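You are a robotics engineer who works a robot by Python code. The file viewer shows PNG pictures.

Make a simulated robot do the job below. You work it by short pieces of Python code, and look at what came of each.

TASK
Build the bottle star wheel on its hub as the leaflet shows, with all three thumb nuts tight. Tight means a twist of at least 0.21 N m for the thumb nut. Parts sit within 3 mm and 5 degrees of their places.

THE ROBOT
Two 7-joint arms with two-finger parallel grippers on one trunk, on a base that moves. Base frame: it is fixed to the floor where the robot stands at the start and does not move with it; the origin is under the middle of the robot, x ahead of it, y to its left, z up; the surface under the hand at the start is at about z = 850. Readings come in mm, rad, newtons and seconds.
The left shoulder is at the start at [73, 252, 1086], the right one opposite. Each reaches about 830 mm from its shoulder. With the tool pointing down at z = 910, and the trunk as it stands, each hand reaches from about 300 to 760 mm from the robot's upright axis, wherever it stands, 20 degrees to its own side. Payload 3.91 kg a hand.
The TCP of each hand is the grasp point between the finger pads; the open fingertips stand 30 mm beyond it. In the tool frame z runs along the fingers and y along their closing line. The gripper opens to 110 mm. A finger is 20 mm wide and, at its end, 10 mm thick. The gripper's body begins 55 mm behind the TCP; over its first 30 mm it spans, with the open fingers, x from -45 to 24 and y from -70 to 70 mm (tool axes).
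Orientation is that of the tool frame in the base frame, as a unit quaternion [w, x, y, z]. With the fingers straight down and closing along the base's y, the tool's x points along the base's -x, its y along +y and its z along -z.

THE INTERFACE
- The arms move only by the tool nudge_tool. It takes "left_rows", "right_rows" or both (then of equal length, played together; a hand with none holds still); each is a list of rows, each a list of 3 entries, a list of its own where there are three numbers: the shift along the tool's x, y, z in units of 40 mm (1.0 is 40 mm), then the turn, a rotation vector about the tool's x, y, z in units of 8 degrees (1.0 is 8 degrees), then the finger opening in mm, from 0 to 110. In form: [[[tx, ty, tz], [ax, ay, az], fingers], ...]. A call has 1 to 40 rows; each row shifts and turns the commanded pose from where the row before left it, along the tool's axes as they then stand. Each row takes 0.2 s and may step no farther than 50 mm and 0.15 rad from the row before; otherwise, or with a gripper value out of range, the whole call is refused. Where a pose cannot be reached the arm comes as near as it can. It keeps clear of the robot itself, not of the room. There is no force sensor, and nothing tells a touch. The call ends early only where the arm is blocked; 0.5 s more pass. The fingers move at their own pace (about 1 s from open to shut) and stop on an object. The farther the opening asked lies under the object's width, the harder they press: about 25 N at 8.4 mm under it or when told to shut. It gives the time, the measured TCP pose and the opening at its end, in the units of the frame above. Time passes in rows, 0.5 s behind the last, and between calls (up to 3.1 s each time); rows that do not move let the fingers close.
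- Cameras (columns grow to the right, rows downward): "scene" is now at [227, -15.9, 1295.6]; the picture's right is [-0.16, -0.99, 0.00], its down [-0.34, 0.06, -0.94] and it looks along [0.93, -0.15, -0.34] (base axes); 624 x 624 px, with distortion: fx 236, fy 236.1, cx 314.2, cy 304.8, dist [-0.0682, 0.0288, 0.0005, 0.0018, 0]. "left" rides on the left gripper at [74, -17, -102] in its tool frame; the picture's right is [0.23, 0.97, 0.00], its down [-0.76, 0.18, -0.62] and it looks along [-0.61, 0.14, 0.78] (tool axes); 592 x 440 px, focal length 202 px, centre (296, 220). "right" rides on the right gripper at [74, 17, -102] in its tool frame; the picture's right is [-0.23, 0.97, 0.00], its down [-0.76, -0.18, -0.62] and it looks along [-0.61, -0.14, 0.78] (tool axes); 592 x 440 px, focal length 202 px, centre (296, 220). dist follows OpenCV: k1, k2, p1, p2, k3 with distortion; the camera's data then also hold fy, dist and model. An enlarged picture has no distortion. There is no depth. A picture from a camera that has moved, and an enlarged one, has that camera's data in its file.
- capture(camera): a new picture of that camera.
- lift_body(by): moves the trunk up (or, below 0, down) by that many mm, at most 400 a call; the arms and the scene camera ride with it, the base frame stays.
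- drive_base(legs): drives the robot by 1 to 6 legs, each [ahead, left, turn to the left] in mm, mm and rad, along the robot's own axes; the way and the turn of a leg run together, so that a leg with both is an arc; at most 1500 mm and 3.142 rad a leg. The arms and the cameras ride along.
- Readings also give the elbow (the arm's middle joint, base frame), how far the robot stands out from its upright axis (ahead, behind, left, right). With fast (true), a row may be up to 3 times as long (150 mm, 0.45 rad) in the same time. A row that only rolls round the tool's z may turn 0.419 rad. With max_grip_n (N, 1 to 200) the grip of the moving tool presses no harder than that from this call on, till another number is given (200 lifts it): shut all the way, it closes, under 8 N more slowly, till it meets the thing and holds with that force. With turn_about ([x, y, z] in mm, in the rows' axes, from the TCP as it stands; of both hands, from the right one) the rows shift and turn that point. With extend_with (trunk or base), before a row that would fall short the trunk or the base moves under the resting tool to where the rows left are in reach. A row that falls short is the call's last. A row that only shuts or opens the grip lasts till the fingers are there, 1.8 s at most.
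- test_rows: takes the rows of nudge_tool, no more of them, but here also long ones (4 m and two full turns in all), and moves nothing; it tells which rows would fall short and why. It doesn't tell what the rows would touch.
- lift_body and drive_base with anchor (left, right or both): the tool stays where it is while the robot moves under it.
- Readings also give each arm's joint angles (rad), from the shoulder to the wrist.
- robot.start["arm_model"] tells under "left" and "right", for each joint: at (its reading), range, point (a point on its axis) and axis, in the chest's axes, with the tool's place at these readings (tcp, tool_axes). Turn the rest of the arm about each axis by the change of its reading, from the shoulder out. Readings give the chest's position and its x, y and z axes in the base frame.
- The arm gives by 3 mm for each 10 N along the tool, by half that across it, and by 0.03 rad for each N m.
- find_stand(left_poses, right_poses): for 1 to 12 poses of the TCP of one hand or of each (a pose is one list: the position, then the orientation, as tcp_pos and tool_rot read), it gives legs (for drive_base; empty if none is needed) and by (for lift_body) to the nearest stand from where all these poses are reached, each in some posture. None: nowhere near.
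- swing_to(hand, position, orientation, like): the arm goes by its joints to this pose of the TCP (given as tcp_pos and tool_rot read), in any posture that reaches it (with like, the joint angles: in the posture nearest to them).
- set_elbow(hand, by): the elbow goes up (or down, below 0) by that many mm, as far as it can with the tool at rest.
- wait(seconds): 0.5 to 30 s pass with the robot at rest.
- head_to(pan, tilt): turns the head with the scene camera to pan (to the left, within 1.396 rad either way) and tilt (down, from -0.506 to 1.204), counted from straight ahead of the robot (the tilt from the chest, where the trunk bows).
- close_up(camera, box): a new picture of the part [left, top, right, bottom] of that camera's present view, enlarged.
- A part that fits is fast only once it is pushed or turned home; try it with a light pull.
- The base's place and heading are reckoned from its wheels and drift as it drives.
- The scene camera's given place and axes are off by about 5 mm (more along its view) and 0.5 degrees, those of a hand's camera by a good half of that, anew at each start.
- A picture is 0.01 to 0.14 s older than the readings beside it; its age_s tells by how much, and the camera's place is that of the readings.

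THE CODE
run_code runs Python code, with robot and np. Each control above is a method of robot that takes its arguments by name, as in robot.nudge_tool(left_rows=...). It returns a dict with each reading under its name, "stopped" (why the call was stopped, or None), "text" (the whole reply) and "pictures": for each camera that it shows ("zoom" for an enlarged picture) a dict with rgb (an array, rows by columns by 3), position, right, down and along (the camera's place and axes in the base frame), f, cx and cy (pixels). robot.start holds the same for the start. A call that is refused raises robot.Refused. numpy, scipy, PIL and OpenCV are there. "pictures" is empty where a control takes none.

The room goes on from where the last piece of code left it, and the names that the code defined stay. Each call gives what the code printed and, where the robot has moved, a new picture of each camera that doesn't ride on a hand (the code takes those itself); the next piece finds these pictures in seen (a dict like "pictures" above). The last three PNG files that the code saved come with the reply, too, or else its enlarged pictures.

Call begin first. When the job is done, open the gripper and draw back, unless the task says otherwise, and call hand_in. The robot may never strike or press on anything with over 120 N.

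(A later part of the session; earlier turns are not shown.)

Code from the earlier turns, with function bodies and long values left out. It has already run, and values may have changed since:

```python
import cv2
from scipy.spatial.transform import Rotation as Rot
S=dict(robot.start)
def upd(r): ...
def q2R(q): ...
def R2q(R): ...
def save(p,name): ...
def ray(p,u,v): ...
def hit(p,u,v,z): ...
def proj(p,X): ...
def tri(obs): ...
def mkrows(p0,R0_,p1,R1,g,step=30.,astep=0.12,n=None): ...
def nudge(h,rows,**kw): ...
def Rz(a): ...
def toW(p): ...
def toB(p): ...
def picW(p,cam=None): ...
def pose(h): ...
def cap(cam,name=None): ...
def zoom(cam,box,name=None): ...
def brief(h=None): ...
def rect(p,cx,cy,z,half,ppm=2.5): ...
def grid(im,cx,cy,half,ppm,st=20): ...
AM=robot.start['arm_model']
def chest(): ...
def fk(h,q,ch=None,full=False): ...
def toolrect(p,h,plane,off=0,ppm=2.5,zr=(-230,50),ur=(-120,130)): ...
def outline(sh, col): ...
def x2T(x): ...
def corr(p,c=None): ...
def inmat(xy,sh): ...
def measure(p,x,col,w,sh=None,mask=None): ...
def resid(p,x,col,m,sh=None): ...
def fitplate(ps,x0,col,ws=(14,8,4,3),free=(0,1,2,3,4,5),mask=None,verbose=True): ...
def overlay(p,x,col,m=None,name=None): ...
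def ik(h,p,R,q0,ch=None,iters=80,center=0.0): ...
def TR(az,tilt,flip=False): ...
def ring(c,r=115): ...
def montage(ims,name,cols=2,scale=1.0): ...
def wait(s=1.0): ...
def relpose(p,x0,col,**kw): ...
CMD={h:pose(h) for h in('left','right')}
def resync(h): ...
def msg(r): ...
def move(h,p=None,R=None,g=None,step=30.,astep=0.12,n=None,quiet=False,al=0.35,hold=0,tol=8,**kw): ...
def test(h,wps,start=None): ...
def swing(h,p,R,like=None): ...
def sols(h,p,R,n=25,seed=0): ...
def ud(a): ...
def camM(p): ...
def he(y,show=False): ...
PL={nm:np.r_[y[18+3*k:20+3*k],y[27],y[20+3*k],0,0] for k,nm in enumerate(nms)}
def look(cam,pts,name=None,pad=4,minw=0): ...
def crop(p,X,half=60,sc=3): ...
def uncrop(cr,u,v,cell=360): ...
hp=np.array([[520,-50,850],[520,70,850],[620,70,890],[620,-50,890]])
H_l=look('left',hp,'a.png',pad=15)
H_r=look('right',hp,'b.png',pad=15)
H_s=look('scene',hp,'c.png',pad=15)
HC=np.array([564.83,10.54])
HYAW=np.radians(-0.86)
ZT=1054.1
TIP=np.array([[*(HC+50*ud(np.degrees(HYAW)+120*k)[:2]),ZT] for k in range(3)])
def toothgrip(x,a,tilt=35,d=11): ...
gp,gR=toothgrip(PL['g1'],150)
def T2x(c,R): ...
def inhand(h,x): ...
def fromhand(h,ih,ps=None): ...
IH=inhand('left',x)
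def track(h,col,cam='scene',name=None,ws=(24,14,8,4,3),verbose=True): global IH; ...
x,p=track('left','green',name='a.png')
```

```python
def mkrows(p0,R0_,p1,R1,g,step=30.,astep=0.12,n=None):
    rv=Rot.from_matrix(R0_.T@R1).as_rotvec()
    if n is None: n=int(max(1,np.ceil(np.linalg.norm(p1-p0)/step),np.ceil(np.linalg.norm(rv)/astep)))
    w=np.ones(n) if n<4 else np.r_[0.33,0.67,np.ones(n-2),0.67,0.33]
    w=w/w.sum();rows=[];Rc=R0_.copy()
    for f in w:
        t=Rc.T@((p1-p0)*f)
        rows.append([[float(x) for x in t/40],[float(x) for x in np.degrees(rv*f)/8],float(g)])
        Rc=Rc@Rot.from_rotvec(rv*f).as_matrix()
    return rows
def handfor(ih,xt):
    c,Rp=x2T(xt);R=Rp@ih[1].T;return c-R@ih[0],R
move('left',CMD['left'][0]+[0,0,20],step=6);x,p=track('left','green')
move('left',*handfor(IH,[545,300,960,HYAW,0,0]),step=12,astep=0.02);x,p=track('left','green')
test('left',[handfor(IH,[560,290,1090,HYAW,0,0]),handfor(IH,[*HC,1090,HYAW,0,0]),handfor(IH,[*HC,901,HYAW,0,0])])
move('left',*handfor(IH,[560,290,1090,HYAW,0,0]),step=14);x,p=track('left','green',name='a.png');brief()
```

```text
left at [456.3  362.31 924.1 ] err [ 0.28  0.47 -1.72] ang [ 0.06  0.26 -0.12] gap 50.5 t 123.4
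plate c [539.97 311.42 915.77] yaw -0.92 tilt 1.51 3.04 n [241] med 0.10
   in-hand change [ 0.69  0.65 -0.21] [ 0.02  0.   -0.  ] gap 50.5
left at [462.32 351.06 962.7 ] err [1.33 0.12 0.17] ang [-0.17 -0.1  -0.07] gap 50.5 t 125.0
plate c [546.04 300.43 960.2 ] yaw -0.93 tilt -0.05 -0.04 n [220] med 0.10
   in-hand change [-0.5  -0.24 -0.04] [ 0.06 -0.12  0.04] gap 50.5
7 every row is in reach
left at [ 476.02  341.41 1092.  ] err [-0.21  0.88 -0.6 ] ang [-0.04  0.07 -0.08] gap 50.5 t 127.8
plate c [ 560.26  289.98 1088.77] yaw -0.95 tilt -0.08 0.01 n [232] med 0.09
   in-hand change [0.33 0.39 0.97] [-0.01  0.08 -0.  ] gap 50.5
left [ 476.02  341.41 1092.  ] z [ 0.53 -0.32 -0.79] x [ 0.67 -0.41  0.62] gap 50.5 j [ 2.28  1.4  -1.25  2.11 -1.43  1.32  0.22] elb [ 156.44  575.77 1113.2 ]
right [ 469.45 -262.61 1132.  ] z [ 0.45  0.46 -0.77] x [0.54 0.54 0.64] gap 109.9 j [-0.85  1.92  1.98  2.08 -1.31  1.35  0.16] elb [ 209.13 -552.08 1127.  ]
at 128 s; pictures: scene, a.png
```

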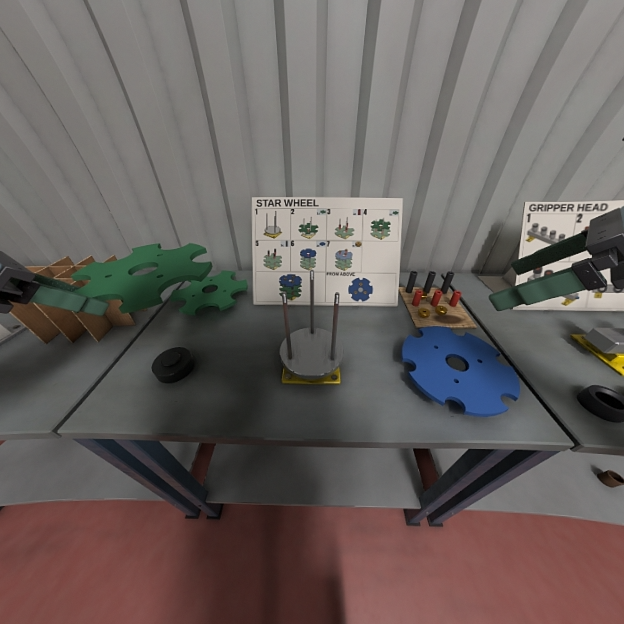

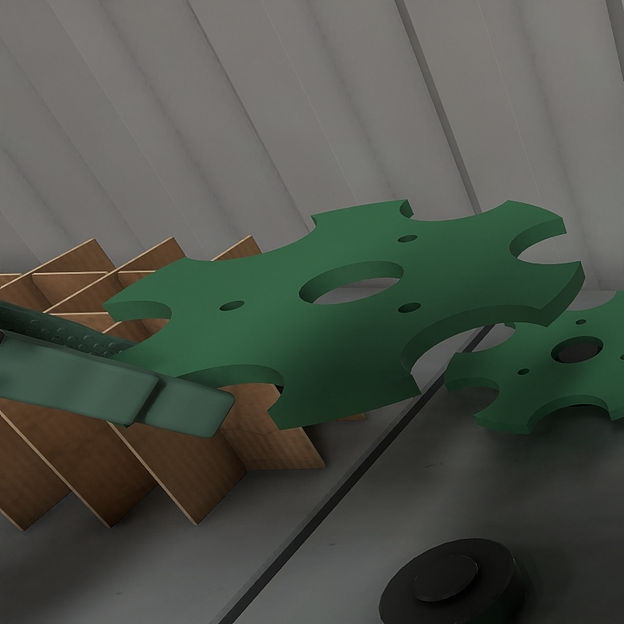

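```python
def hubshift(p=None):
    """error of the present scene camera at the hub: compares the yellow foot with the reference picture"""
    p=p or look('scene',hp,pad=15)
    def g(q):
        Y,X=np.meshgrid(np.arange(80,-56,-0.25),np.arange(526,498,-0.25))
        uv=proj(q,np.c_[X.ravel(),Y.ravel(),np.full(X.size,854.5)]).reshape(*X.shape,2).astype(np.float32)
        im=cv2.remap(q['rgb'],uv[...,0],uv[...,1],cv2.INTER_CUBIC).astype(np.float32)
        F=(im[...,0]+im[...,1]-2*im[...,2])/(im.sum(2)+20)
        return cv2.GaussianBlur(F,(0,0),1.5)
    a,b=g(H_s),g(p)
    Wm=np.eye(2,3,dtype=np.float32)
    cc,Wm=cv2.findTransformECC(a,b,Wm,cv2.MOTION_TRANSLATION,(3,100,1e-5),None,1)
    return np.array([-Wm[1,2]*0.25,-Wm[0,2]*0.25]),cc
print(hubshift())
move('left',*handfor(IH,[*HC,1085,HYAW,0,0]),step=16);x,p=track('left','green');print(hubshift())
move('left',*handfor(IH,[*HC,1070,HYAW,0,0]),step=5);x,p=track('left','green',name='a.png');print(hubshift())
def holes(x,z=-10):
    c,R=x2T(x);return np.array([c+R@(50*ud(120*k)+[0,0,z]) for k in range(3)])
print(holes(x)-TIP);brief('left')
```

```text
(array([-0.17, -0.27], dtype=float32), 0.9987894830185674)
left at [ 478.93   61.35 1089.9 ] err [-1.58 -0.49  1.6 ] ang [-0.09 -0.1  -0.07] gap 50.5 t 132.2
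plate c [ 564.35   10.62 1086.03] yaw -0.90 tilt -0.03 0.00 n [185] med 0.11
   in-hand change [ 0.01 -1.18  1.04] [ 0.02 -0.13 -0.03] gap 50.5
(array([-0.19, -0.33], dtype=float32), 0.9966335889491277)
left at [ 479.3    60.97 1074.7 ] err [-0.07 -0.24  0.81] ang [-0.03  0.   -0.04] gap 50.5 t 133.0
plate c [ 564.73    9.37 1071.86] yaw -0.93 tilt -0.06 -0.06 n [180] med 0.11
   in-hand change [ 1.    0.74 -0.53] [-0.02  0.08  0.03] gap 50.5
(array([ 0.08, -0.17], dtype=float32), 0.9977851387913022)
[[-0.09 -1.25  7.82]
 [-0.03 -1.15  7.69]
 [-0.14 -1.15  7.78]]
left [ 479.3    60.97 1074.7 ] z [ 0.53 -0.32 -0.79] x [ 0.67 -0.4   0.62] gap 50.5 j [ 2.34  0.61 -1.35  2.13 -1.79  1.41  1.03] elb [ 354.51  421.99 1152.8 ]
at 133 s; pictures: scene, a.png
```

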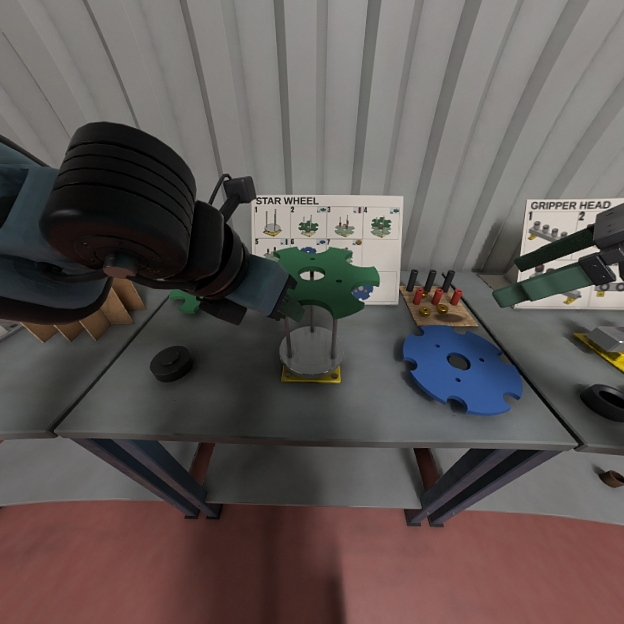

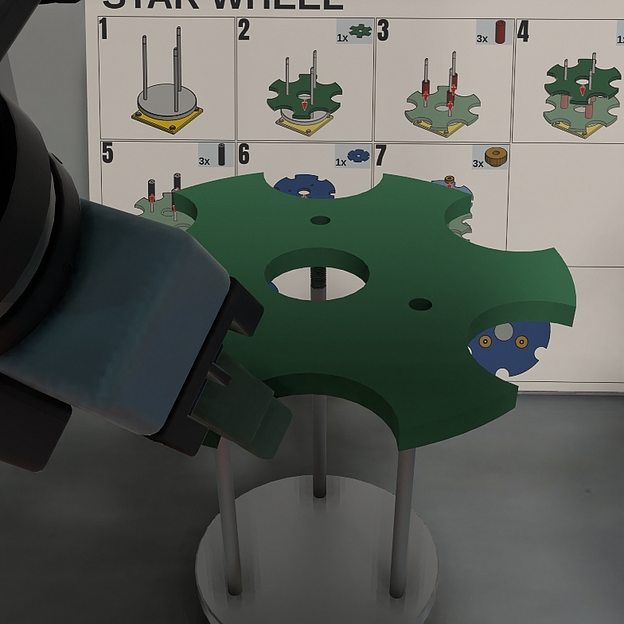

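```python
def pstep(h,col,x,ztop,gain=0.7,rot=0.7,name=None,step=2.5,yaw=None):
    """one servo step of the held plate toward the hub's axis"""
    yaw=HYAW if yaw is None else yaw
    c,R=x2T(x);P,Rh=CMD[h]
    rv=Rot.from_matrix(Rz(yaw)@R.T).as_rotvec()*rot;dR=Rot.from_rotvec(rv).as_matrix()
    d=np.r_[(HC-c[:2])*gain,ztop-c[2]]
    move(h,c+d+dR@(P-c),dR@Rh,al=0,step=step,quiet=True)
    x,p=track(h,col,name=name,ws=(10,6,4,3),verbose=False)
    e=x[:2]-HC
    print('off',e,'top %.1f'%x[2],'yaw %.2f'%np.degrees(x[3]-yaw),'tilt',np.degrees(x[4:]),'hand err',pose(h)[0]-CMD[h][0],'gap',S[h+'_finger_gap'])
    return x
x=pstep('left','green',x,1068.5)
for i in range(5):
    x=pstep('left','green',x,1066)
    if np.linalg.norm(x[:2]-HC)<0.6 and x[2]<1067: break
print(hubshift())
```

```text
off [-0.45 -0.41] top 1067.7 yaw -0.08 tilt [-0.06  0.01] hand err [ 1.27 -0.99  0.89] gap 50.5
off [-1.39 -0.44] top 1066.5 yaw -0.09 tilt [-0.07 -0.01] hand err [ 0.26 -0.96 -0.22] gap 50.5
off [-0.29  0.77] top 1065.5 yaw -0.08 tilt [-0.04 -0.01] hand err [-0.44 -0.65 -0.41] gap 50.5
off [ 0.04 -0.3 ] top 1066.5 yaw -0.08 tilt [-0.07 -0.02] hand err [-0.88 -0.91  0.45] gap 50.5
(array([-0.02, -0.2 ], dtype=float32), 0.9979239933162014)
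at 135 s; pictures: scene, 312_zoom.png, 315_zoom.png, 317_zoom.png
```

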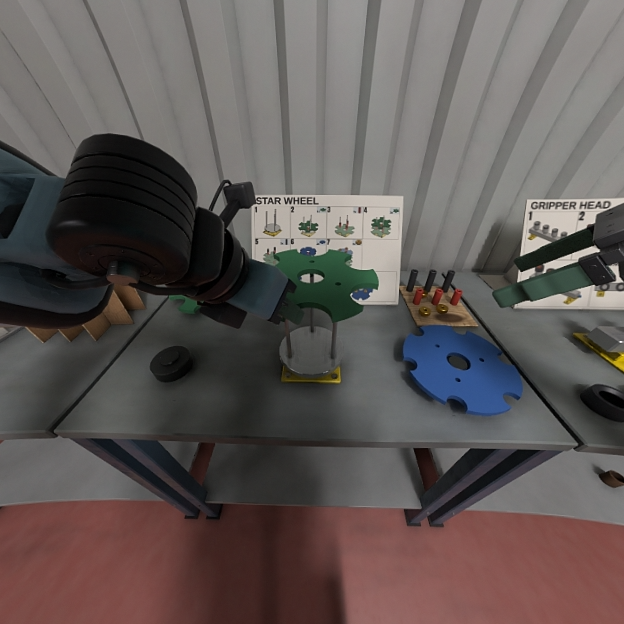

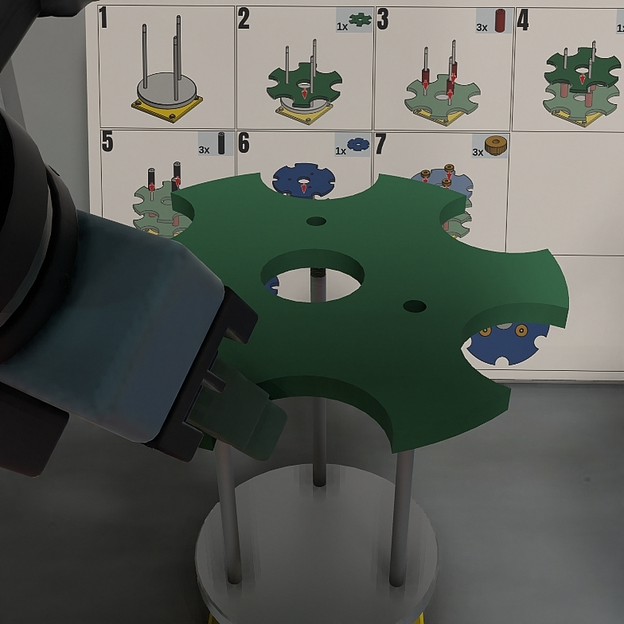

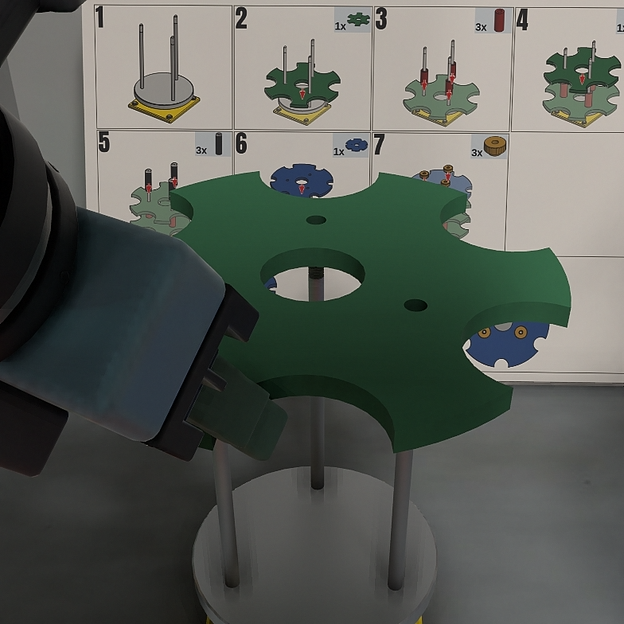

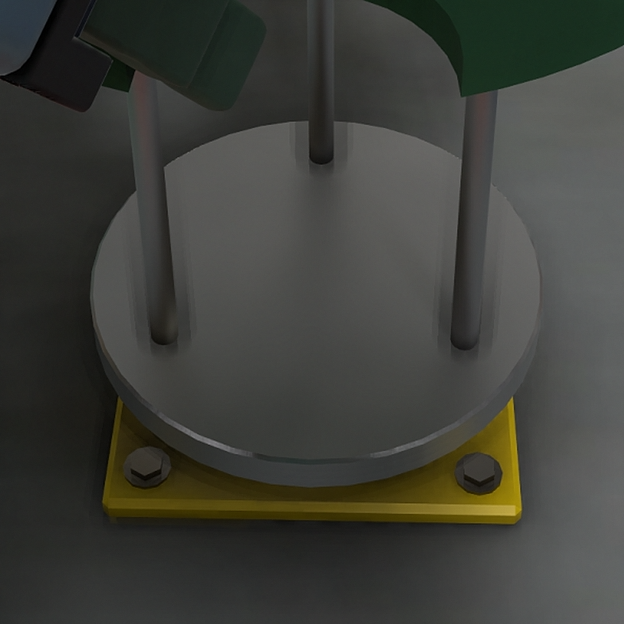

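```python
for zt in (1061,1056,1048):
    x=pstep('left','green',x,zt,gain=0.3,rot=0,name='a.png')
    if np.degrees(np.abs(x[4:]).max())>1.2: print('tilted');break
cap('left','b.png');
```

```text
off [0.33 0.74] top 1061.7 yaw 0.20 tilt [ 0.05 -0.3 ] hand err [-1.17  0.5   1.15] gap 50.5
off [-0.33  0.82] top 1055.6 yaw 0.27 tilt [ 0.12 -0.23] hand err [-0.45  0.55  0.01] gap 50.5
off [-0.43  0.61] top 1048.7 yaw 0.36 tilt [ 0.11 -0.28] hand err [-1.8  -0.38  1.43] gap 50.5
at 138 s; pictures: scene, a.png, b.png
```

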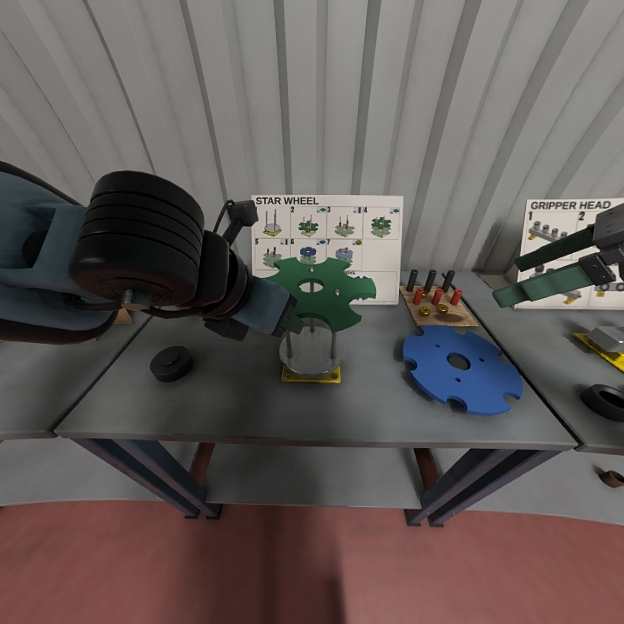

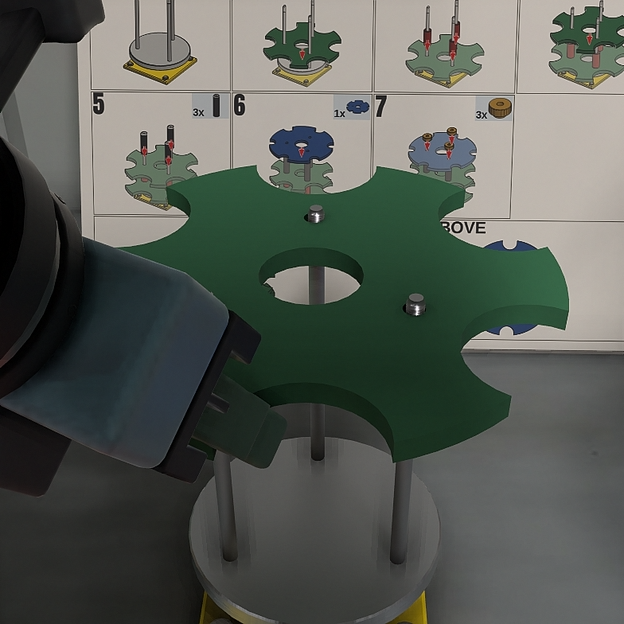

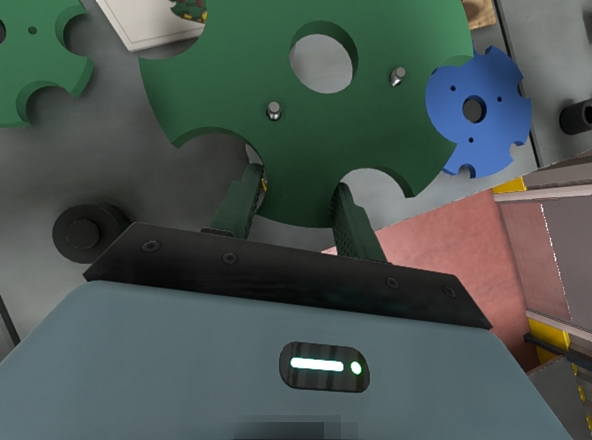

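```python
for zt in (1036,1020,1000,980,960,940,920,908):
    x=pstep('left','green',x,zt,gain=0.6,rot=0.2,name='a.png',step=4)
    if np.degrees(np.abs(x[4:]).max())>2.5 or abs(x[2]-zt)>4: print('check');break
brief('left')
```

```text
off [0.71 0.66] top 1035.6 yaw 0.11 tilt [ 0.01 -0.46] hand err [1.24 1.94 0.72] gap 50.5
off [0.37 0.48] top 1019.9 yaw 0.37 tilt [ 0.09 -0.26] hand err [ 0.23 -0.78 -0.17] gap 50.5
off [ 0.44 -0.37] top 1000.5 yaw 0.19 tilt [-0.04 -0.11] hand err [-0.32  0.84  0.16] gap 50.5
off [ 0.27 -0.17] top 980.0 yaw 0.16 tilt [-0.06 -0.08] hand err [0.24 0.27 0.41] gap 50.5
off [-0.26  0.16] top 960.1 yaw 0.17 tilt [-0.07 -0.08] hand err [ 0.55 -0.57 -0.21] gap 50.5
off [ 0.75 -0.73] top 939.5 yaw 0.07 tilt [-0.08 -0.06] hand err [ 1.05 -0.88  0.41] gap 50.5
off [ 0.6  -0.72] top 920.4 yaw 0.18 tilt [-0.02 -0.05] hand err [ 0.93 -2.33  0.61] gap 50.5
off [ 0.4  -0.19] top 908.0 yaw 0.17 tilt [-0.03 -0.06] hand err [ 0.45 -0.12  0.93] gap 50.5
left [479.98  61.68 911.2 ] z [ 0.53 -0.32 -0.78] x [ 0.67 -0.4   0.62] gap 50.5 j [ 2.06  0.64 -1.59  2.24 -2.24  1.25  1.16] elb [ 357.88  428.94 1068.2 ]
at 152 s; pictures: scene, a.png
```

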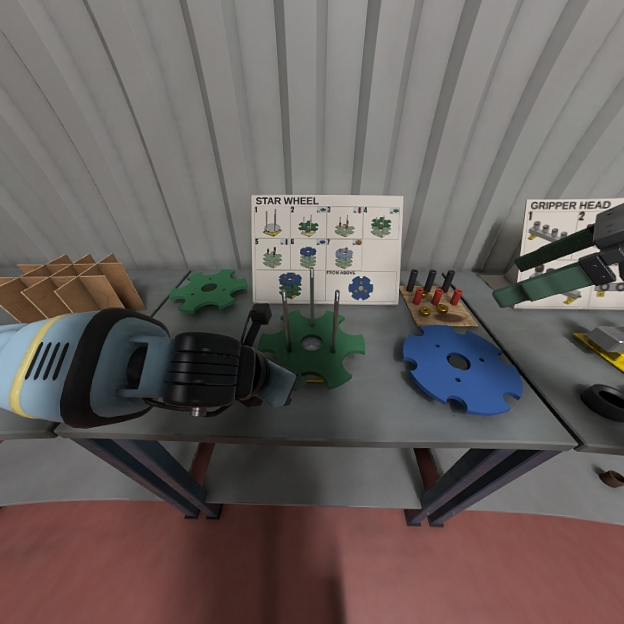

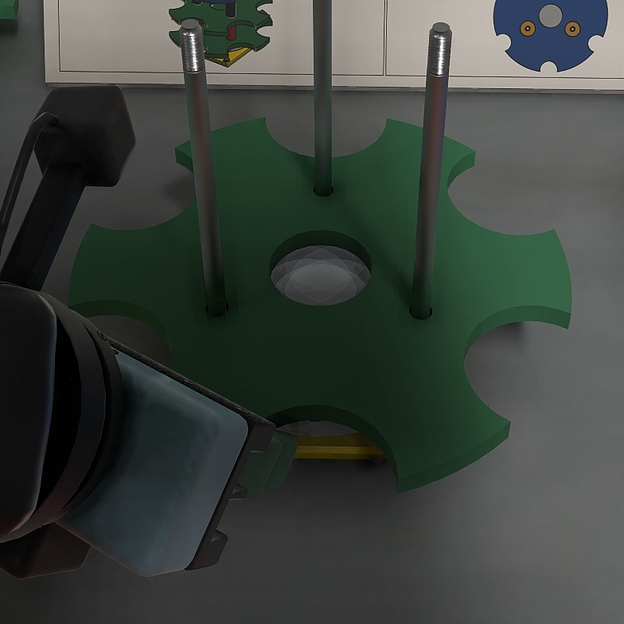

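```python
x=pstep('left','green',x,903,gain=0.6,rot=0.2)
x=pstep('left','green',x,900.3,gain=0.3,rot=0)
move('left',g=68,al=0,hold=2)
P,R=CMD['left'];move('left',P-50*R[:,2],step=10)
move('left',CMD['left'][0]+[-10,60,80],step=25)
move('left',[450,260,1100],TR(-31,38,True))
X1,ms=fitplate([look('scene',ring([*HC,901],125),'a.png')],[*HC,901.3,HYAW,0,0],'green')
```

```text
off [ 0.64 -0.11] top 904.8 yaw 0.18 tilt [-0.04 -0.08] hand err [ 2.16 -0.74  3.  ] gap 50.5
off [-0.57 -0.17] top 901.1 yaw 0.18 tilt [-0.11 -0.13] hand err [ 1.15 -1.28  3.05] gap 50.5
left at [480.61  60.43 903.5 ] err [ 1.49 -1.57  2.65] ang [-0.52 -0.64  0.28] gap 68.1 t 154.1
left at [454.68  77.54 940.9 ] err [ 1.91 -0.21  0.58] ang [-0.52 -0.64  0.28] gap 68.1 t 155.8
left at [ 443.03  139.99 1021.1 ] err [-0.41  2.31  0.58] ang [-0.34 -0.42  0.18] gap 68.1 t 157.6
left at [ 452.88  258.73 1100.2 ] err [ 2.88 -1.27  0.2 ] ang [-0.14  0.   -0.29] gap 68.1 t 159.4
plate c [564.27  10.25 900.83] yaw -0.69 tilt -0.01 -0.01 n [240] med 0.11
at 159 s; pictures: scene, a.png
```

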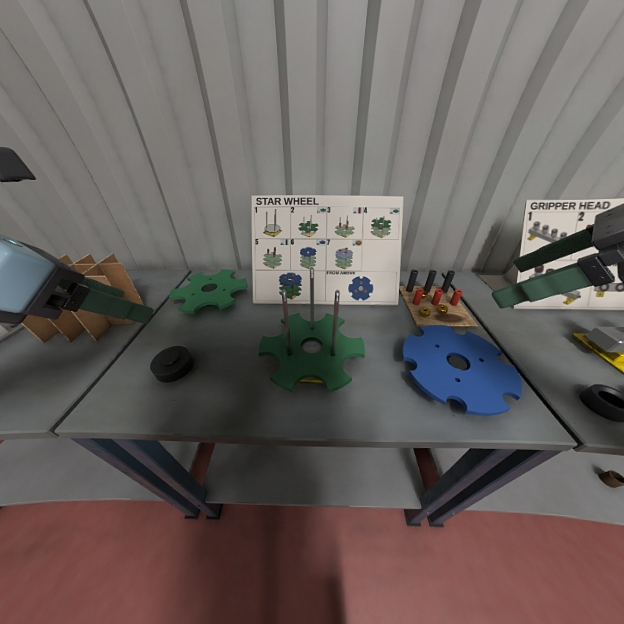

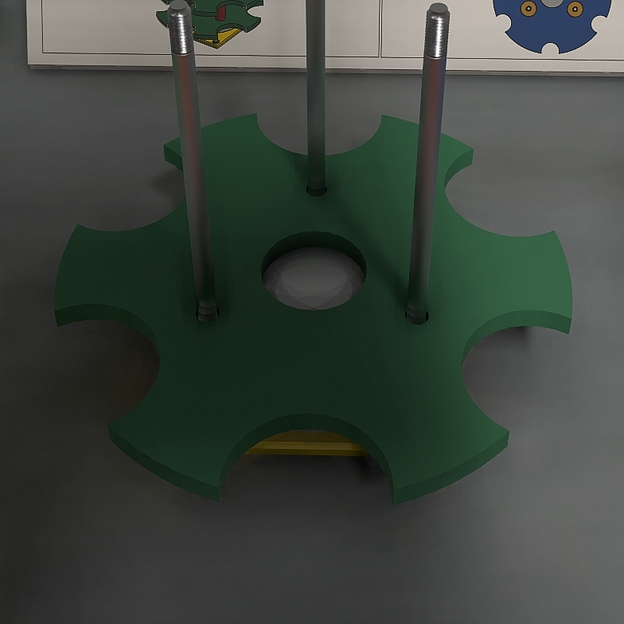

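```python
move('right',[440,-385,1130],TR(31,45,True));brief('right')
el=toW(S['right_elbow'])[2];upd(robot.set_elbow(hand='right',by=float(1080-el)));brief('right')
q=np.array(S['right_joint angles']);q2=q.copy();q2[0]=2.2;q2[1]=np.pi-q[1];q2[2]=q[2]-(2.2-q[0])
q2,e=ik('right',*CMD['right'],q2);print(q2,e)
try: swing('right',*CMD['right'],q2)
except robot.Refused as e: print(e)
```

```text
right at [ 439.73 -383.61 1128.7 ] err [-0.27  1.39 -1.3 ] ang [ 0.11 -0.29 -0.07] gap 109.9 t 161.3
right [ 439.73 -383.61 1128.7 ] z [ 0.61  0.36 -0.7 ] x [0.6  0.36 0.71] gap 109.9 j [-0.73  1.56  1.87  2.11 -1.29  1.3   0.07] elb [  94.05 -583.3  1103.  ]
right [ 439.65 -383.43 1129.1 ] z [ 0.61  0.36 -0.71] x [0.6  0.37 0.71] gap 109.9 j [-0.6   1.59  1.84  2.08 -1.27  1.36  0.09] elb [ 107.03 -582.2  1086.7 ]
[ 2.2   1.54 -0.96  2.08 -1.27  1.37  0.09] 0.0163215541001693
right [ 439.8 -383.8 1129.1] z [ 0.61  0.36 -0.71] x [0.61 0.36 0.71] gap 109.9 j [-0.59  1.59  1.82  2.08 -1.26  1.36  0.09] elb [ 106.07 -582.49 1086.  ]
at 171 s; pictures: scene
```

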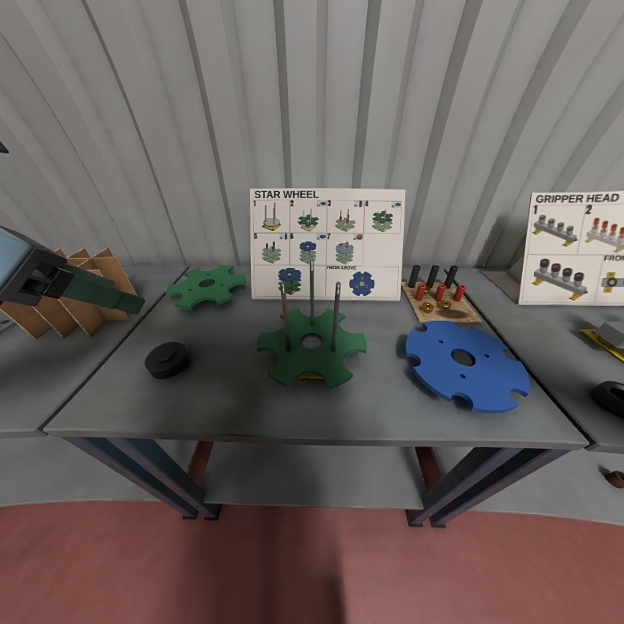

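```python
r=wait(0.5);print(r['text']);print(chest())
print(hubshift())
x,ms=fitplate([look('scene',ring([*HC,901],125),'a.png')],X1,'green')
```

```text
time: 171.8
left_tcp_pos: [432.2, -142.6, 1099.9]
left_tool_rot: [0.149, 0.843, -0.428, 0.289]
left_finger_gap: 68.1
left_joint angles: [2.494, 1.23, -1.316, 2.222, -1.422, 1.377, 0.527]
left_elbow: [318.3, 226.7, 1123.6]
right_tcp_pos: [173.1, -730.4, 1129.0]
right_tool_rot: [-0.026, 0.921, 0.066, 0.382]
right_finger_gap: 109.9
right_joint angles: [-0.593, 1.592, 1.824, 2.077, -1.265, 1.358, 0.086]
right_elbow: [-211.4, -784.5, 1086.0]
trunk travel left (down, up): [-329.0, 185.0]
robot x, y, heading: [-84.1, -206.7, -0.397]
stands out: [498.0, 311.0, 626.0, 650.0]
chest position: [-29.0, -227.7, 1076.8]
chest axes: [[0.7818, -0.3281, -0.5302], [0.387, 0.9221, 0.0], [0.4889, -0.2052, 0.8479]]
head pan, tilt: [0.0, 0.649]
(array([  59.  ,    1.53, 1076.8 ]), array([[ 0.85,  0.  ,  0.53],
       [-0.  ,  1.  , -0.  ],
       [-0.53,  0.  ,  0.85]]))
(array([-0.42, -1.83], dtype=float32), 0.38910367565116943)
plate c [564.27  10.31 900.79] yaw -0.69 tilt -0.02 -0.01 n [244] med 0.12
at 172 s; pictures: scene, a.png
```

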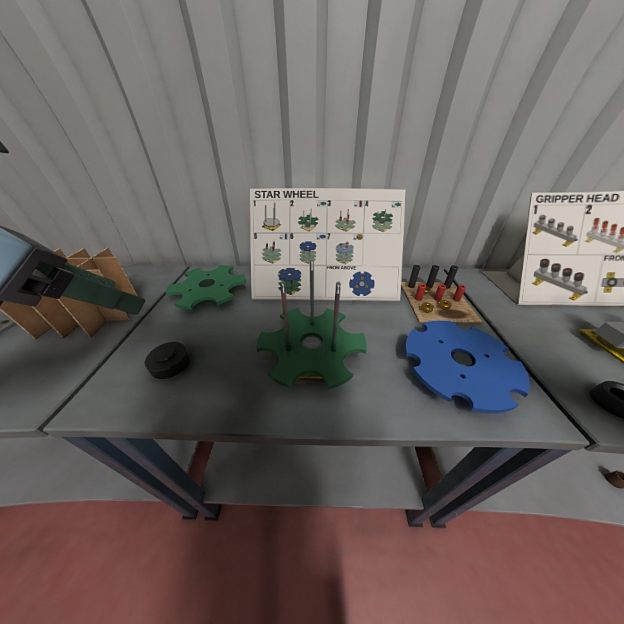

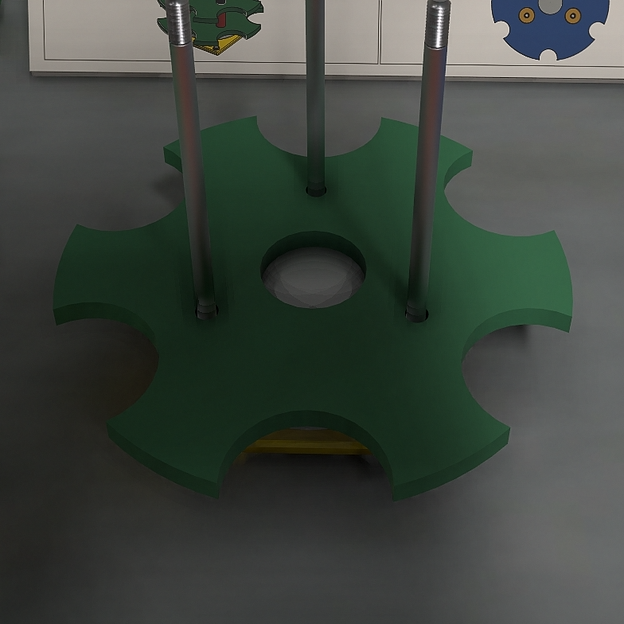

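```python
upd(robot.set_elbow(hand='right',by=70.));brief('right')
upd(robot.set_elbow(hand='right',by=-130.));brief('right')
```

```text
right [ 439.91 -384.84 1129.8 ] z [ 0.61  0.36 -0.71] x [0.6  0.36 0.71] gap 109.9 j [-0.75  1.53  1.77  2.15 -1.32  1.22  0.05] elb [  80.71 -584.34 1123.8 ]
right [ 440.04 -384.89 1129.7 ] z [ 0.61  0.37 -0.71] x [0.6  0.36 0.71] gap 109.9 j [-0.6   1.59  1.83  2.08 -1.27  1.35  0.08] elb [ 104.09 -583.97 1089.8 ]
at 179 s; pictures: scene
```

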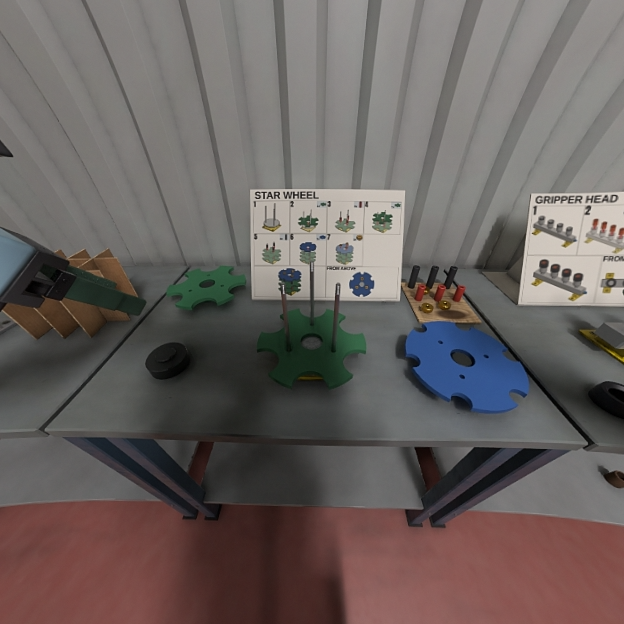

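```python
move('left',[430,360,1130],TR(-31,38,True))
move('right',[480,-330,1220],TR(31,55,True));brief('right')
s=sols('right',[580,-60,1220],TR(20,60,True),n=40)
```

```text
left at [ 428.02  358.37 1131.6 ] err [-1.98 -1.63  1.6 ] ang [ 0.17 -0.16  0.26] gap 68.1 t 180.6
right at [ 481.25 -329.55 1220.1 ] err [1.25 0.45 0.1 ] ang [-0.13  0.19  0.  ] gap 109.9 t 182.3
right [ 481.25 -329.55 1220.1 ] z [ 0.7   0.42 -0.58] x [0.49 0.3  0.82] gap 109.9 j [-0.51  1.8   1.81  1.98 -1.33  1.25  0.23] elb [ 159.63 -567.73 1141.5 ]
   [ 2.41  0.51 -1.22  1.82 -2.06  1.39  0.98] elbow [ 360.66 -388.8  1185.18] margin 0.56
   [ 2.38  0.5  -1.18  1.82  1.06 -1.42 -2.18] elbow [ 364.38 -386.08 1177.89] margin 0.59
at 182 s; pictures: scene
```

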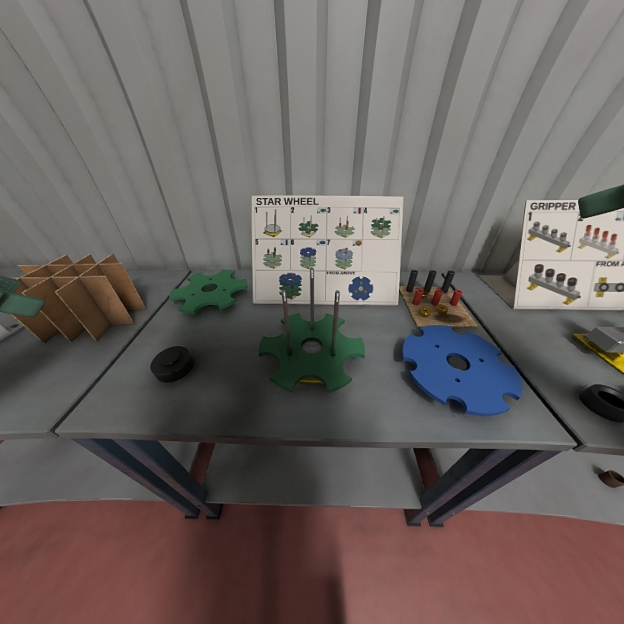

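```python
q0=np.array(S['right_joint angles'])
for t in np.linspace(0,1,7):
    P,RR,pts,_=fk('right',q0+(s[0]-q0)*t,full=True);print(P,pts[3],pts[5])
try: swing('right',[580,-60,1220],TR(20,60,True),s[0])
except robot.Refused as e: print(e)
```

```text
[ 480.87 -330.26 1221.17] [ 160.69 -568.24 1143.13] [ 347.98 -410.28 1330.89]
[ 468.91 -450.68 1204.2 ] [  98.18 -583.33 1109.76] [ 315.72 -491.92 1308.76]
[ 472.41 -511.03 1147.65] [  90.52 -581.55 1038.64] [ 314.96 -547.03 1247.73]
[ 523.43 -471.28 1099.41] [ 149.81 -559.2   980.65] [ 370.12 -530.26 1194.91]
[ 585.76 -343.19 1111.46] [ 248.83 -516.29  982.38] [ 444.37 -429.21 1204.79]
[ 602.84 -182.89 1168.  ] [ 335.05 -457.08 1058.77] [ 467.88 -272.38 1267.39]
[ 580.  -60. 1220.] [ 360.66 -388.8  1185.18] [ 425.45 -116.38 1315.07]
it found no way there; nothing moved
at 182 s; pictures: scene
```

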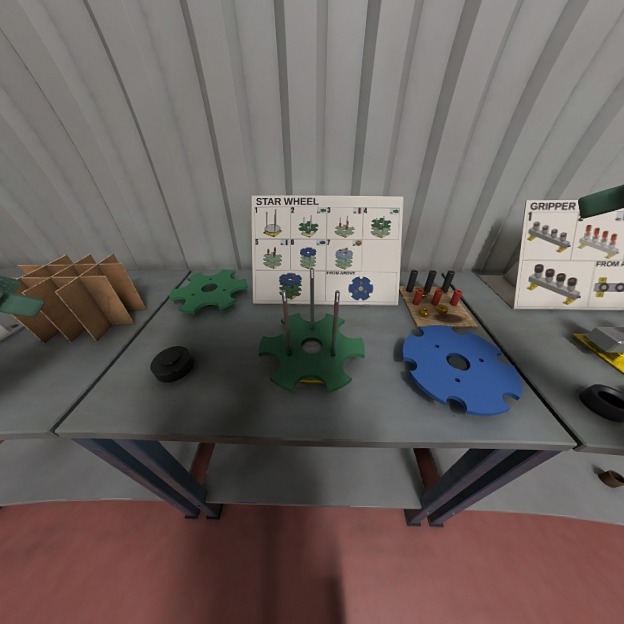

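```python
for qa in ([0.3,1.6,1.1,1.95,-1.3,1.25,0.2],[1.1,1.45,0.35,1.95,-1.3,1.25,0.2],[1.9,1.3,-0.5,1.95,-1.3,1.25,0.2]):
    P,RR=fk('right',qa);print(P,RR[:,2])
    try: swing('right',P,RR,qa)
    except robot.Refused as e: print(e);break
```

```text
[ 443.51 -423.85 1253.04] [ 0.82  0.35 -0.45]
right [ 443.07 -424.18 1253.2 ] z [ 0.82  0.35 -0.45] x [0.44 0.12 0.89] gap 109.9 j [-0.    1.59  1.41  1.95 -1.3   1.26  0.2 ] elb [  96.92 -583.94 1114.  ]
[ 444.89 -425.22 1248.85] [ 0.82  0.44 -0.36]
right [ 444.34 -425.92 1248.2 ] z [ 0.82  0.45 -0.37] x [0.4  0.03 0.92] gap 109.9 j [ 1.15  2.21 -0.31  1.94 -0.32  0.63 -0.5 ] elb [ -14.98 -522.64 1257.7 ]
[ 477.72 -337.04 1240.87] [ 0.7   0.58 -0.42]
right [ 478.15 -337.68 1241.8 ] z [ 0.7   0.58 -0.42] x [0.41 0.15 0.9 ] gap 109.9 j [ 0.82  2.19  0.03  1.95 -0.3   0.62 -0.51] elb [  48.56 -519.53 1279.9 ]
at 190 s; pictures: scene
```

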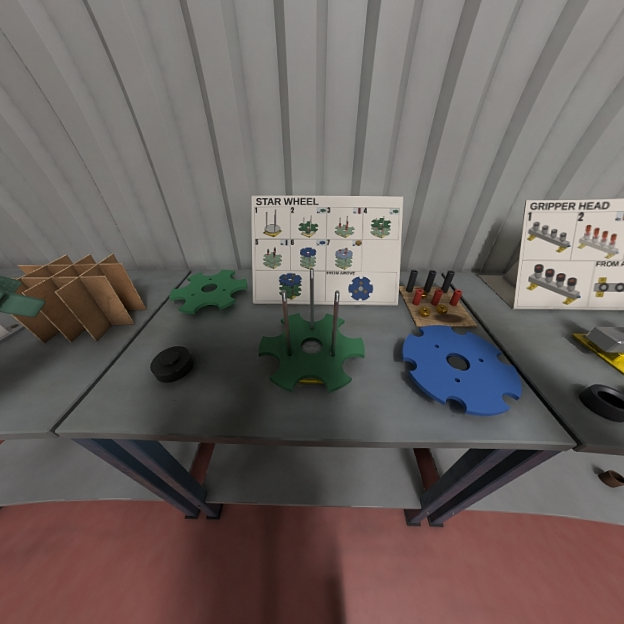

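```python
q0=np.array(S['right_joint angles'])
for q1 in ([1.2,1.2,0.15,1.95,-0.6,0.62,-0.3],[1.5,1.1,0.0,1.95,-0.8,0.8,-0.2]):
    for t in np.linspace(0,1,6):
        P,RR,pts,_=fk('right',q0+(np.array(q1)-q0)*t,full=True);print(P,RR[:,2],pts[3],pts[5])
    print()
```

```text
[ 477.56 -337.42 1240.7 ] [ 0.7   0.58 -0.42] [  48.37 -522.74 1278.24] [ 344.74 -447.48 1320.38]
[ 470.54 -343.2  1259.3 ] [ 0.7   0.67 -0.26] [  53.41 -554.88 1223.15] [ 337.74 -470.   1308.18]
[ 463.45 -347.5  1277.22] [ 0.67  0.73 -0.09] [  68.73 -575.53 1165.56] [ 335.31 -486.86 1293.41]
[ 456.36 -350.25 1294.62] [0.63 0.77 0.09] [  93.9  -583.92 1108.93] [ 337.57 -497.57 1277.57]
[ 449.29 -351.35 1311.68] [0.55 0.79 0.26] [ 127.68 -579.73 1056.56] [ 344.3  -501.78 1262.17]
[ 442.22 -350.65 1328.56] [0.46 0.78 0.42] [ 168.07 -563.11 1011.37] [ 354.91 -499.28 1248.63]

[ 477.56 -337.42 1240.7 ] [ 0.7   0.58 -0.42] [  48.37 -522.74 1278.24] [ 344.74 -447.48 1320.38]
[ 462.55 -349.61 1261.97] [ 0.7   0.66 -0.26] [  48.01 -557.89 1215.4 ] [ 329.68 -476.07 1311.53]
[ 450.85 -352.82 1280.23] [ 0.67  0.74 -0.1 ] [  66.97 -578.59 1151.91] [ 324.39 -493.33 1299.36]
[ 441.81 -346.4  1298.78] [0.6  0.8  0.05] [ 103.81 -583.87 1094.88] [ 328.22 -498.39 1288.82]
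[ 433.38 -330.27 1320.33] [0.5  0.85 0.19] [ 154.76 -573.48 1050.48] [ 338.69 -490.99 1284.24]
[ 422.44 -304.86 1346.53] [0.37 0.88 0.3 ] [ 214.12 -547.91 1023.22] [ 351.87 -471.52 1288.68]
at 190 s; pictures: none, as the robot has not moved
```

```python
def trace(h,q,P,R,dz=-1,n=120,ds=0.04):
    q,e=ik(h,P,R,q);out=[q.copy()];prev=None;lim=np.array(AM[h]['range'])
    for i in range(n):
        PP,RR,pts,axs=fk(h,q,full=True)
        J=np.r_[np.cross(axs,PP-pts).T/300,axs.T];v=np.linalg.svd(J)[2][-1]
        if prev is None:
            if (fk(h,q+1e-3*v,full=True)[2][3][2]-pts[3][2])*dz<0: v=-v
        elif v@prev<0: v=-v
        prev=v;q,e=ik(h,P,R,q+ds*v,iters=5)
        if (np.minimum(q-lim[:,0],lim[:,1]-q)<0.01).any(): break
        out.append(q.copy())
    return np.array(out)
P,R=CMD['right']
for d in ([0,0,0],[-30,0,0],[-30,-40,0],[-60,-40,0],[-60,-80,0]):
    o=trace('right',q0,P+d,R);print(d,len(o));print(o[::20,:4].round(1).tolist(),o[-1].round(1))
```

```text
[0, 0, 0] 95
[[0.8, 2.2, 0.0, 2.0], [0.7, 1.9, 0.4, 2.0], [0.3, 1.8, 0.9, 2.0], [-0.3, 1.7, 1.5, 2.0], [-0.8, 1.7, 2.1, 2.0]] [-1.1  1.8  2.5  2.  -1.3  1.2  0.2]
[-30, 0, 0] 102
[[1.0, 2.2, -0.1, 2.0], [0.9, 1.9, 0.2, 2.0], [0.5, 1.7, 0.7, 2.0], [-0.0, 1.7, 1.3, 2.0], [-0.6, 1.7, 1.9, 2.0], [-1.1, 1.7, 2.5, 2.0]] [-1.1  1.7  2.5  2.  -1.2  1.2  0.2]
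[-30, -40, 0] 104
[[1.0, 2.1, -0.1, 1.9], [1.0, 1.8, 0.1, 1.9], [0.6, 1.6, 0.7, 1.9], [0.1, 1.6, 1.2, 1.9], [-0.5, 1.6, 1.8, 1.9], [-1.1, 1.6, 2.4, 1.9]] [-1.1  1.6  2.5  1.9 -1.1  1.2  0.1]
[-60, -40, 0] 77
[[1.2, 2.1, -0.2, 2.0], [1.4, 1.8, -0.2, 2.0], [1.9, 1.6, -0.6, 2.0], [2.5, 1.6, -1.1, 2.0]] [ 2.9  1.6 -1.6  2.  -1.   1.2  0.1]
[-60, -80, 0] 69
[[1.2, 2.1, -0.3, 1.9], [1.6, 1.8, -0.3, 1.9], [2.1, 1.6, -0.8, 1.9], [2.7, 1.6, -1.4, 1.9]] [ 3.   1.6 -1.6  1.9 -1.   1.3 -0.1]
at 190 s; pictures: none, as the robot has not moved
```

```python
move('right',P+[-60,-40,0],R);brief('right')
P,R=CMD['right'];o=trace('right',np.array(S['right_joint angles']),P,R)
print([(q[:3].round(1).tolist(),round(fk('right',q,full=True)[2][3][2])) for q in o[::10]])
```

```text
right at [ 416.72 -376.34 1242.  ] err [-0.99  0.7   1.13] ang [ 0.19  0.1  -0.29] gap 109.9 t 191.0
right [ 416.72 -376.34 1242.  ] z [ 0.7   0.58 -0.42] x [0.41 0.15 0.9 ] gap 109.9 j [ 1.19  2.15 -0.25  2.01 -0.34  0.77 -0.51] elb [  -8.98 -532.05 1245.3 ]
[([1.2, 2.2, -0.3], 1243), ([1.3, 2.0, -0.2], 1200), ([1.4, 1.8, -0.2], 1154), ([1.6, 1.6, -0.3], 1118), ([1.9, 1.6, -0.5], 1109), ([2.2, 1.6, -0.8], 1106), ([2.5, 1.6, -1.1], 1105), ([2.8, 1.6, -1.4], 1103)]
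at 191 s; pictures: scene
```

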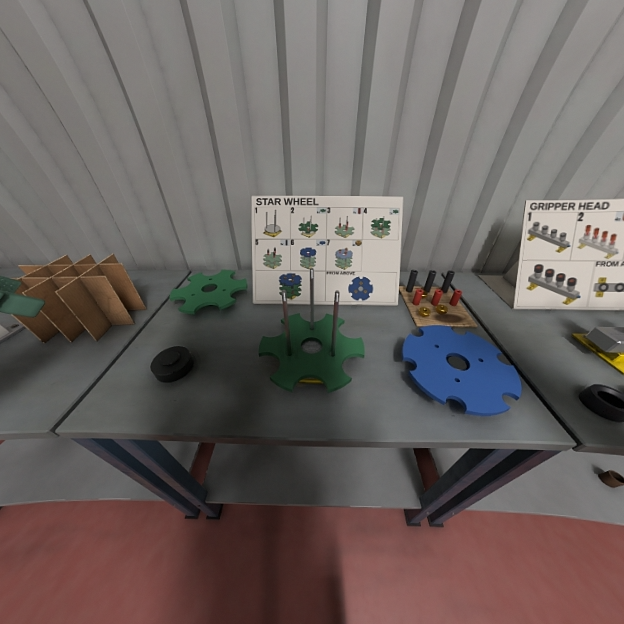

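```python
upd(robot.set_elbow(hand='right',by=-170.));brief('right')
move('right',[520,-330,1180],TR(31,55,True));brief('right')
```

```text
right [ 416.99 -376.45 1242.2 ] z [ 0.7   0.58 -0.42] x [0.41 0.15 0.9 ] gap 109.9 j [ 1.64  1.6  -0.27  2.   -1.02  1.17  0.06] elb [  85.52 -584.17 1107.4 ]
right at [ 521.17 -328.54 1181.4 ] err [1.17 1.46 1.4 ] ang [-0.06  0.05  0.  ] gap 109.9 t 195.3
right [ 521.17 -328.54 1181.4 ] z [ 0.7   0.42 -0.57] x [0.49 0.3  0.82] gap 109.9 j [ 1.84  1.14 -0.5   1.95 -1.59  1.44  0.21] elb [ 229.26 -546.56 1065.4 ]
at 195 s; pictures: scene
```

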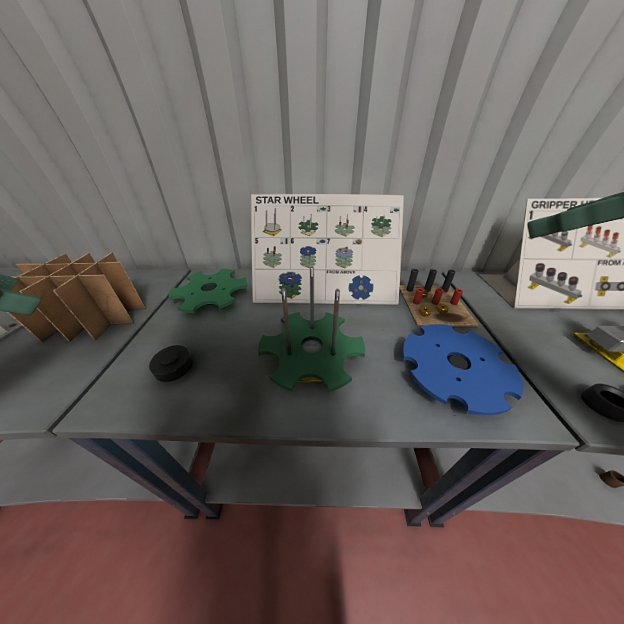

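```python
tray=np.array([[650,-270,855],[650,-430,855],[850,-270,930],[850,-430,930]])
move('right',[640,-350,1060],TR(0,50,True),g=40);T1=look('right',tray,'a.png');brief('right')
move('right',[740,-350,1040],TR(0,45,True));T2=look('right',tray,'b.png');brief('right')
T3=look('scene',tray,'c.png')
```

```text
right at [ 638.35 -351.74 1058.7 ] err [-1.65 -1.74 -1.3 ] ang [-0.08  0.15  0.19] gap 40.2 t 197.4
right [ 638.35 -351.74 1058.7 ] z [ 0.76  0.   -0.64] x [0.64 0.   0.76] gap 40.2 j [ 1.74  0.95 -0.75  1.81 -2.23  1.42  0.62] elb [ 278.79 -510.29 1024.1 ]
right at [ 741.26 -348.93 1040.3 ] err [1.26 1.07 0.3 ] ang [-0.08 -0.14  0.09] gap 40.2 t 199.1
right [ 741.26 -348.93 1040.3 ] z [ 0.71  0.   -0.71] x [0.71 0.   0.71] gap 40.2 j [ 1.88  0.68 -0.83  1.28 -2.27  1.34  0.39] elb [ 345.41 -444.19 1037.8 ]
at 199 s; pictures: scene, a.png, b.png, c.png
```

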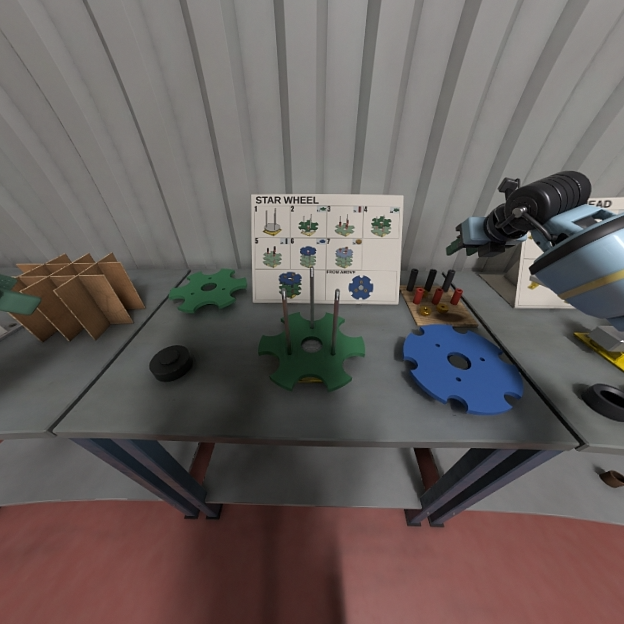

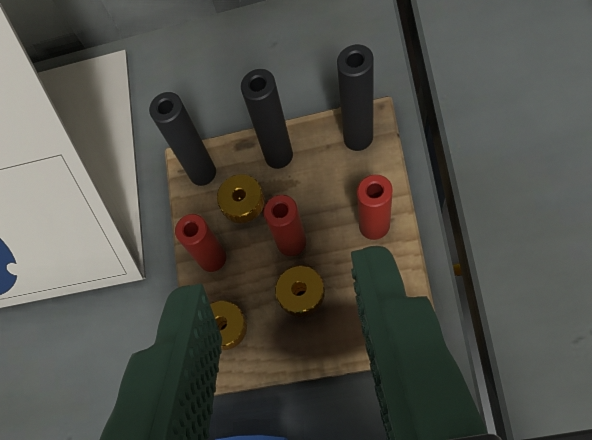

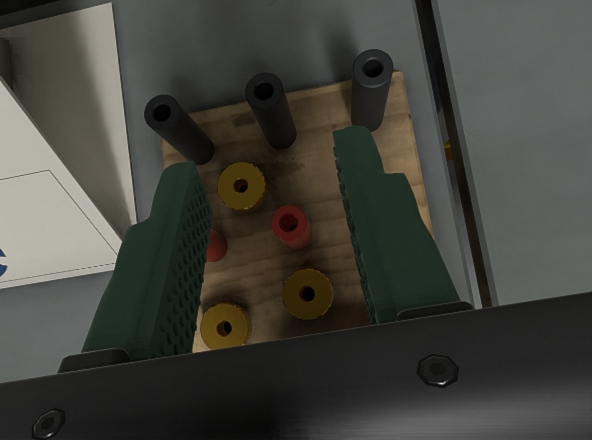

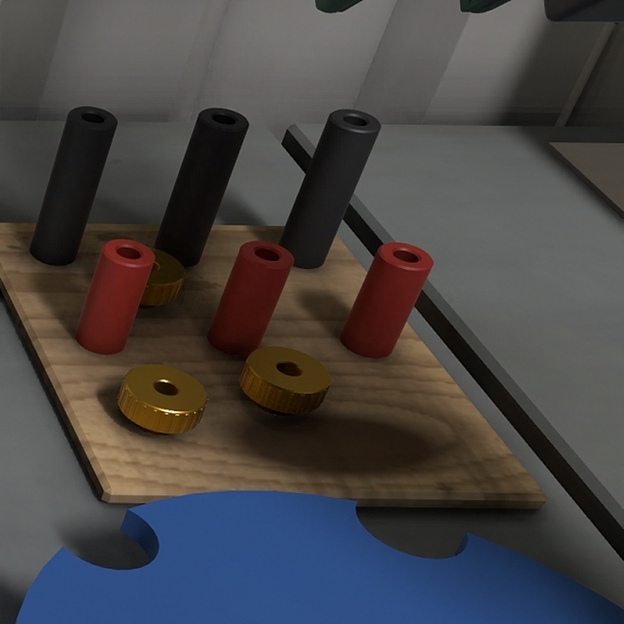

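```python
ITEM={}
for n,a,b,c in [('r0',(190.5,229),None,(128,251)),('r1',(281,209.5),(289,222.5),(267,253.5)),('r2',(374.5,190),None,(406,255)),
 ('k0',(165,106.5),(162,112.5),(93,117.5)),('k1',(257.5,83.5),(263,91),(224,119)),('k2',(355,60),(372.5,67.5),(355,121)),
 ('n0',(221,323),(224,327.5),(166,387)),('n1',(299,289),(307.5,293),(289,369)),('n2',(238.5,194),(241,185.5),None)]:
    X,e=tri([(p,*u) for p,u in zip((T1,T2,T3),(a,b,c)) if u]);ITEM[n]=X;print(n,X,np.round(e,2))
def dia(p,a,b,z): return np.linalg.norm(hit(p,*a,z)-hit(p,*b,z))
print('red OD',dia(T1,(357.5,190),(391.5,190),ITEM['r2'][2]),'ID',dia(T1,(366,190),(383,190),ITEM['r2'][2]))
print('blk OD',dia(T1,(337,60),(373.5,60),ITEM['k2'][2]),'nut',dia(T2,(282,293),(333,293),ITEM['n1'][2]))
print('tray',tri([(T1,391,98),(T2,401,72),(T3,334,227)]))
print('leaflet corner',hit(T1,144,279,849),hit(T1,126,51,849))
print(hit(T3,110,498,853),hit(T3,545,501,853))
look('scene',[ITEM['n0'],ITEM['n1']],'a.png',pad=12)
```

```text
r0 [ 766.   -287.7   903.84] [0.27 0.27]
r1 [ 764.81 -343.27  903.78] [0.38 0.76 0.58]
r2 [ 764.19 -397.71  903.92] [0.04 0.04]
k0 [ 830.26 -289.01  928.72] [0.48 0.88 0.44]
k1 [ 829.32 -343.72  928.98] [0.44 0.49 0.25]
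k2 [ 828.83 -398.82  928.49] [0.26 0.43 0.22]
n0 [ 713.72 -292.    875.74] [0.12 0.53 0.57]
n1 [ 725.78 -344.43  875.54] [0.45 0.75 0.37]
n2 [ 795.86 -316.09  879.94] [0.54 0.54]
red OD 19.051239024224046 ID 9.52536869728521
blk OD 19.950239107789017 nut 29.975317217320583
tray (array([ 853.07, -425.19,  859.64]), [0.23688035945899708, 0.17362868094954886, 0.17939916369123118])
leaflet corner [ 766.4  -233.57  849.  ] [ 958.9  -237.17  849.  ]
[ 675.61 -262.88  853.  ] [ 675.02 -425.45  853.  ]
at 199 s; pictures: a.png
```

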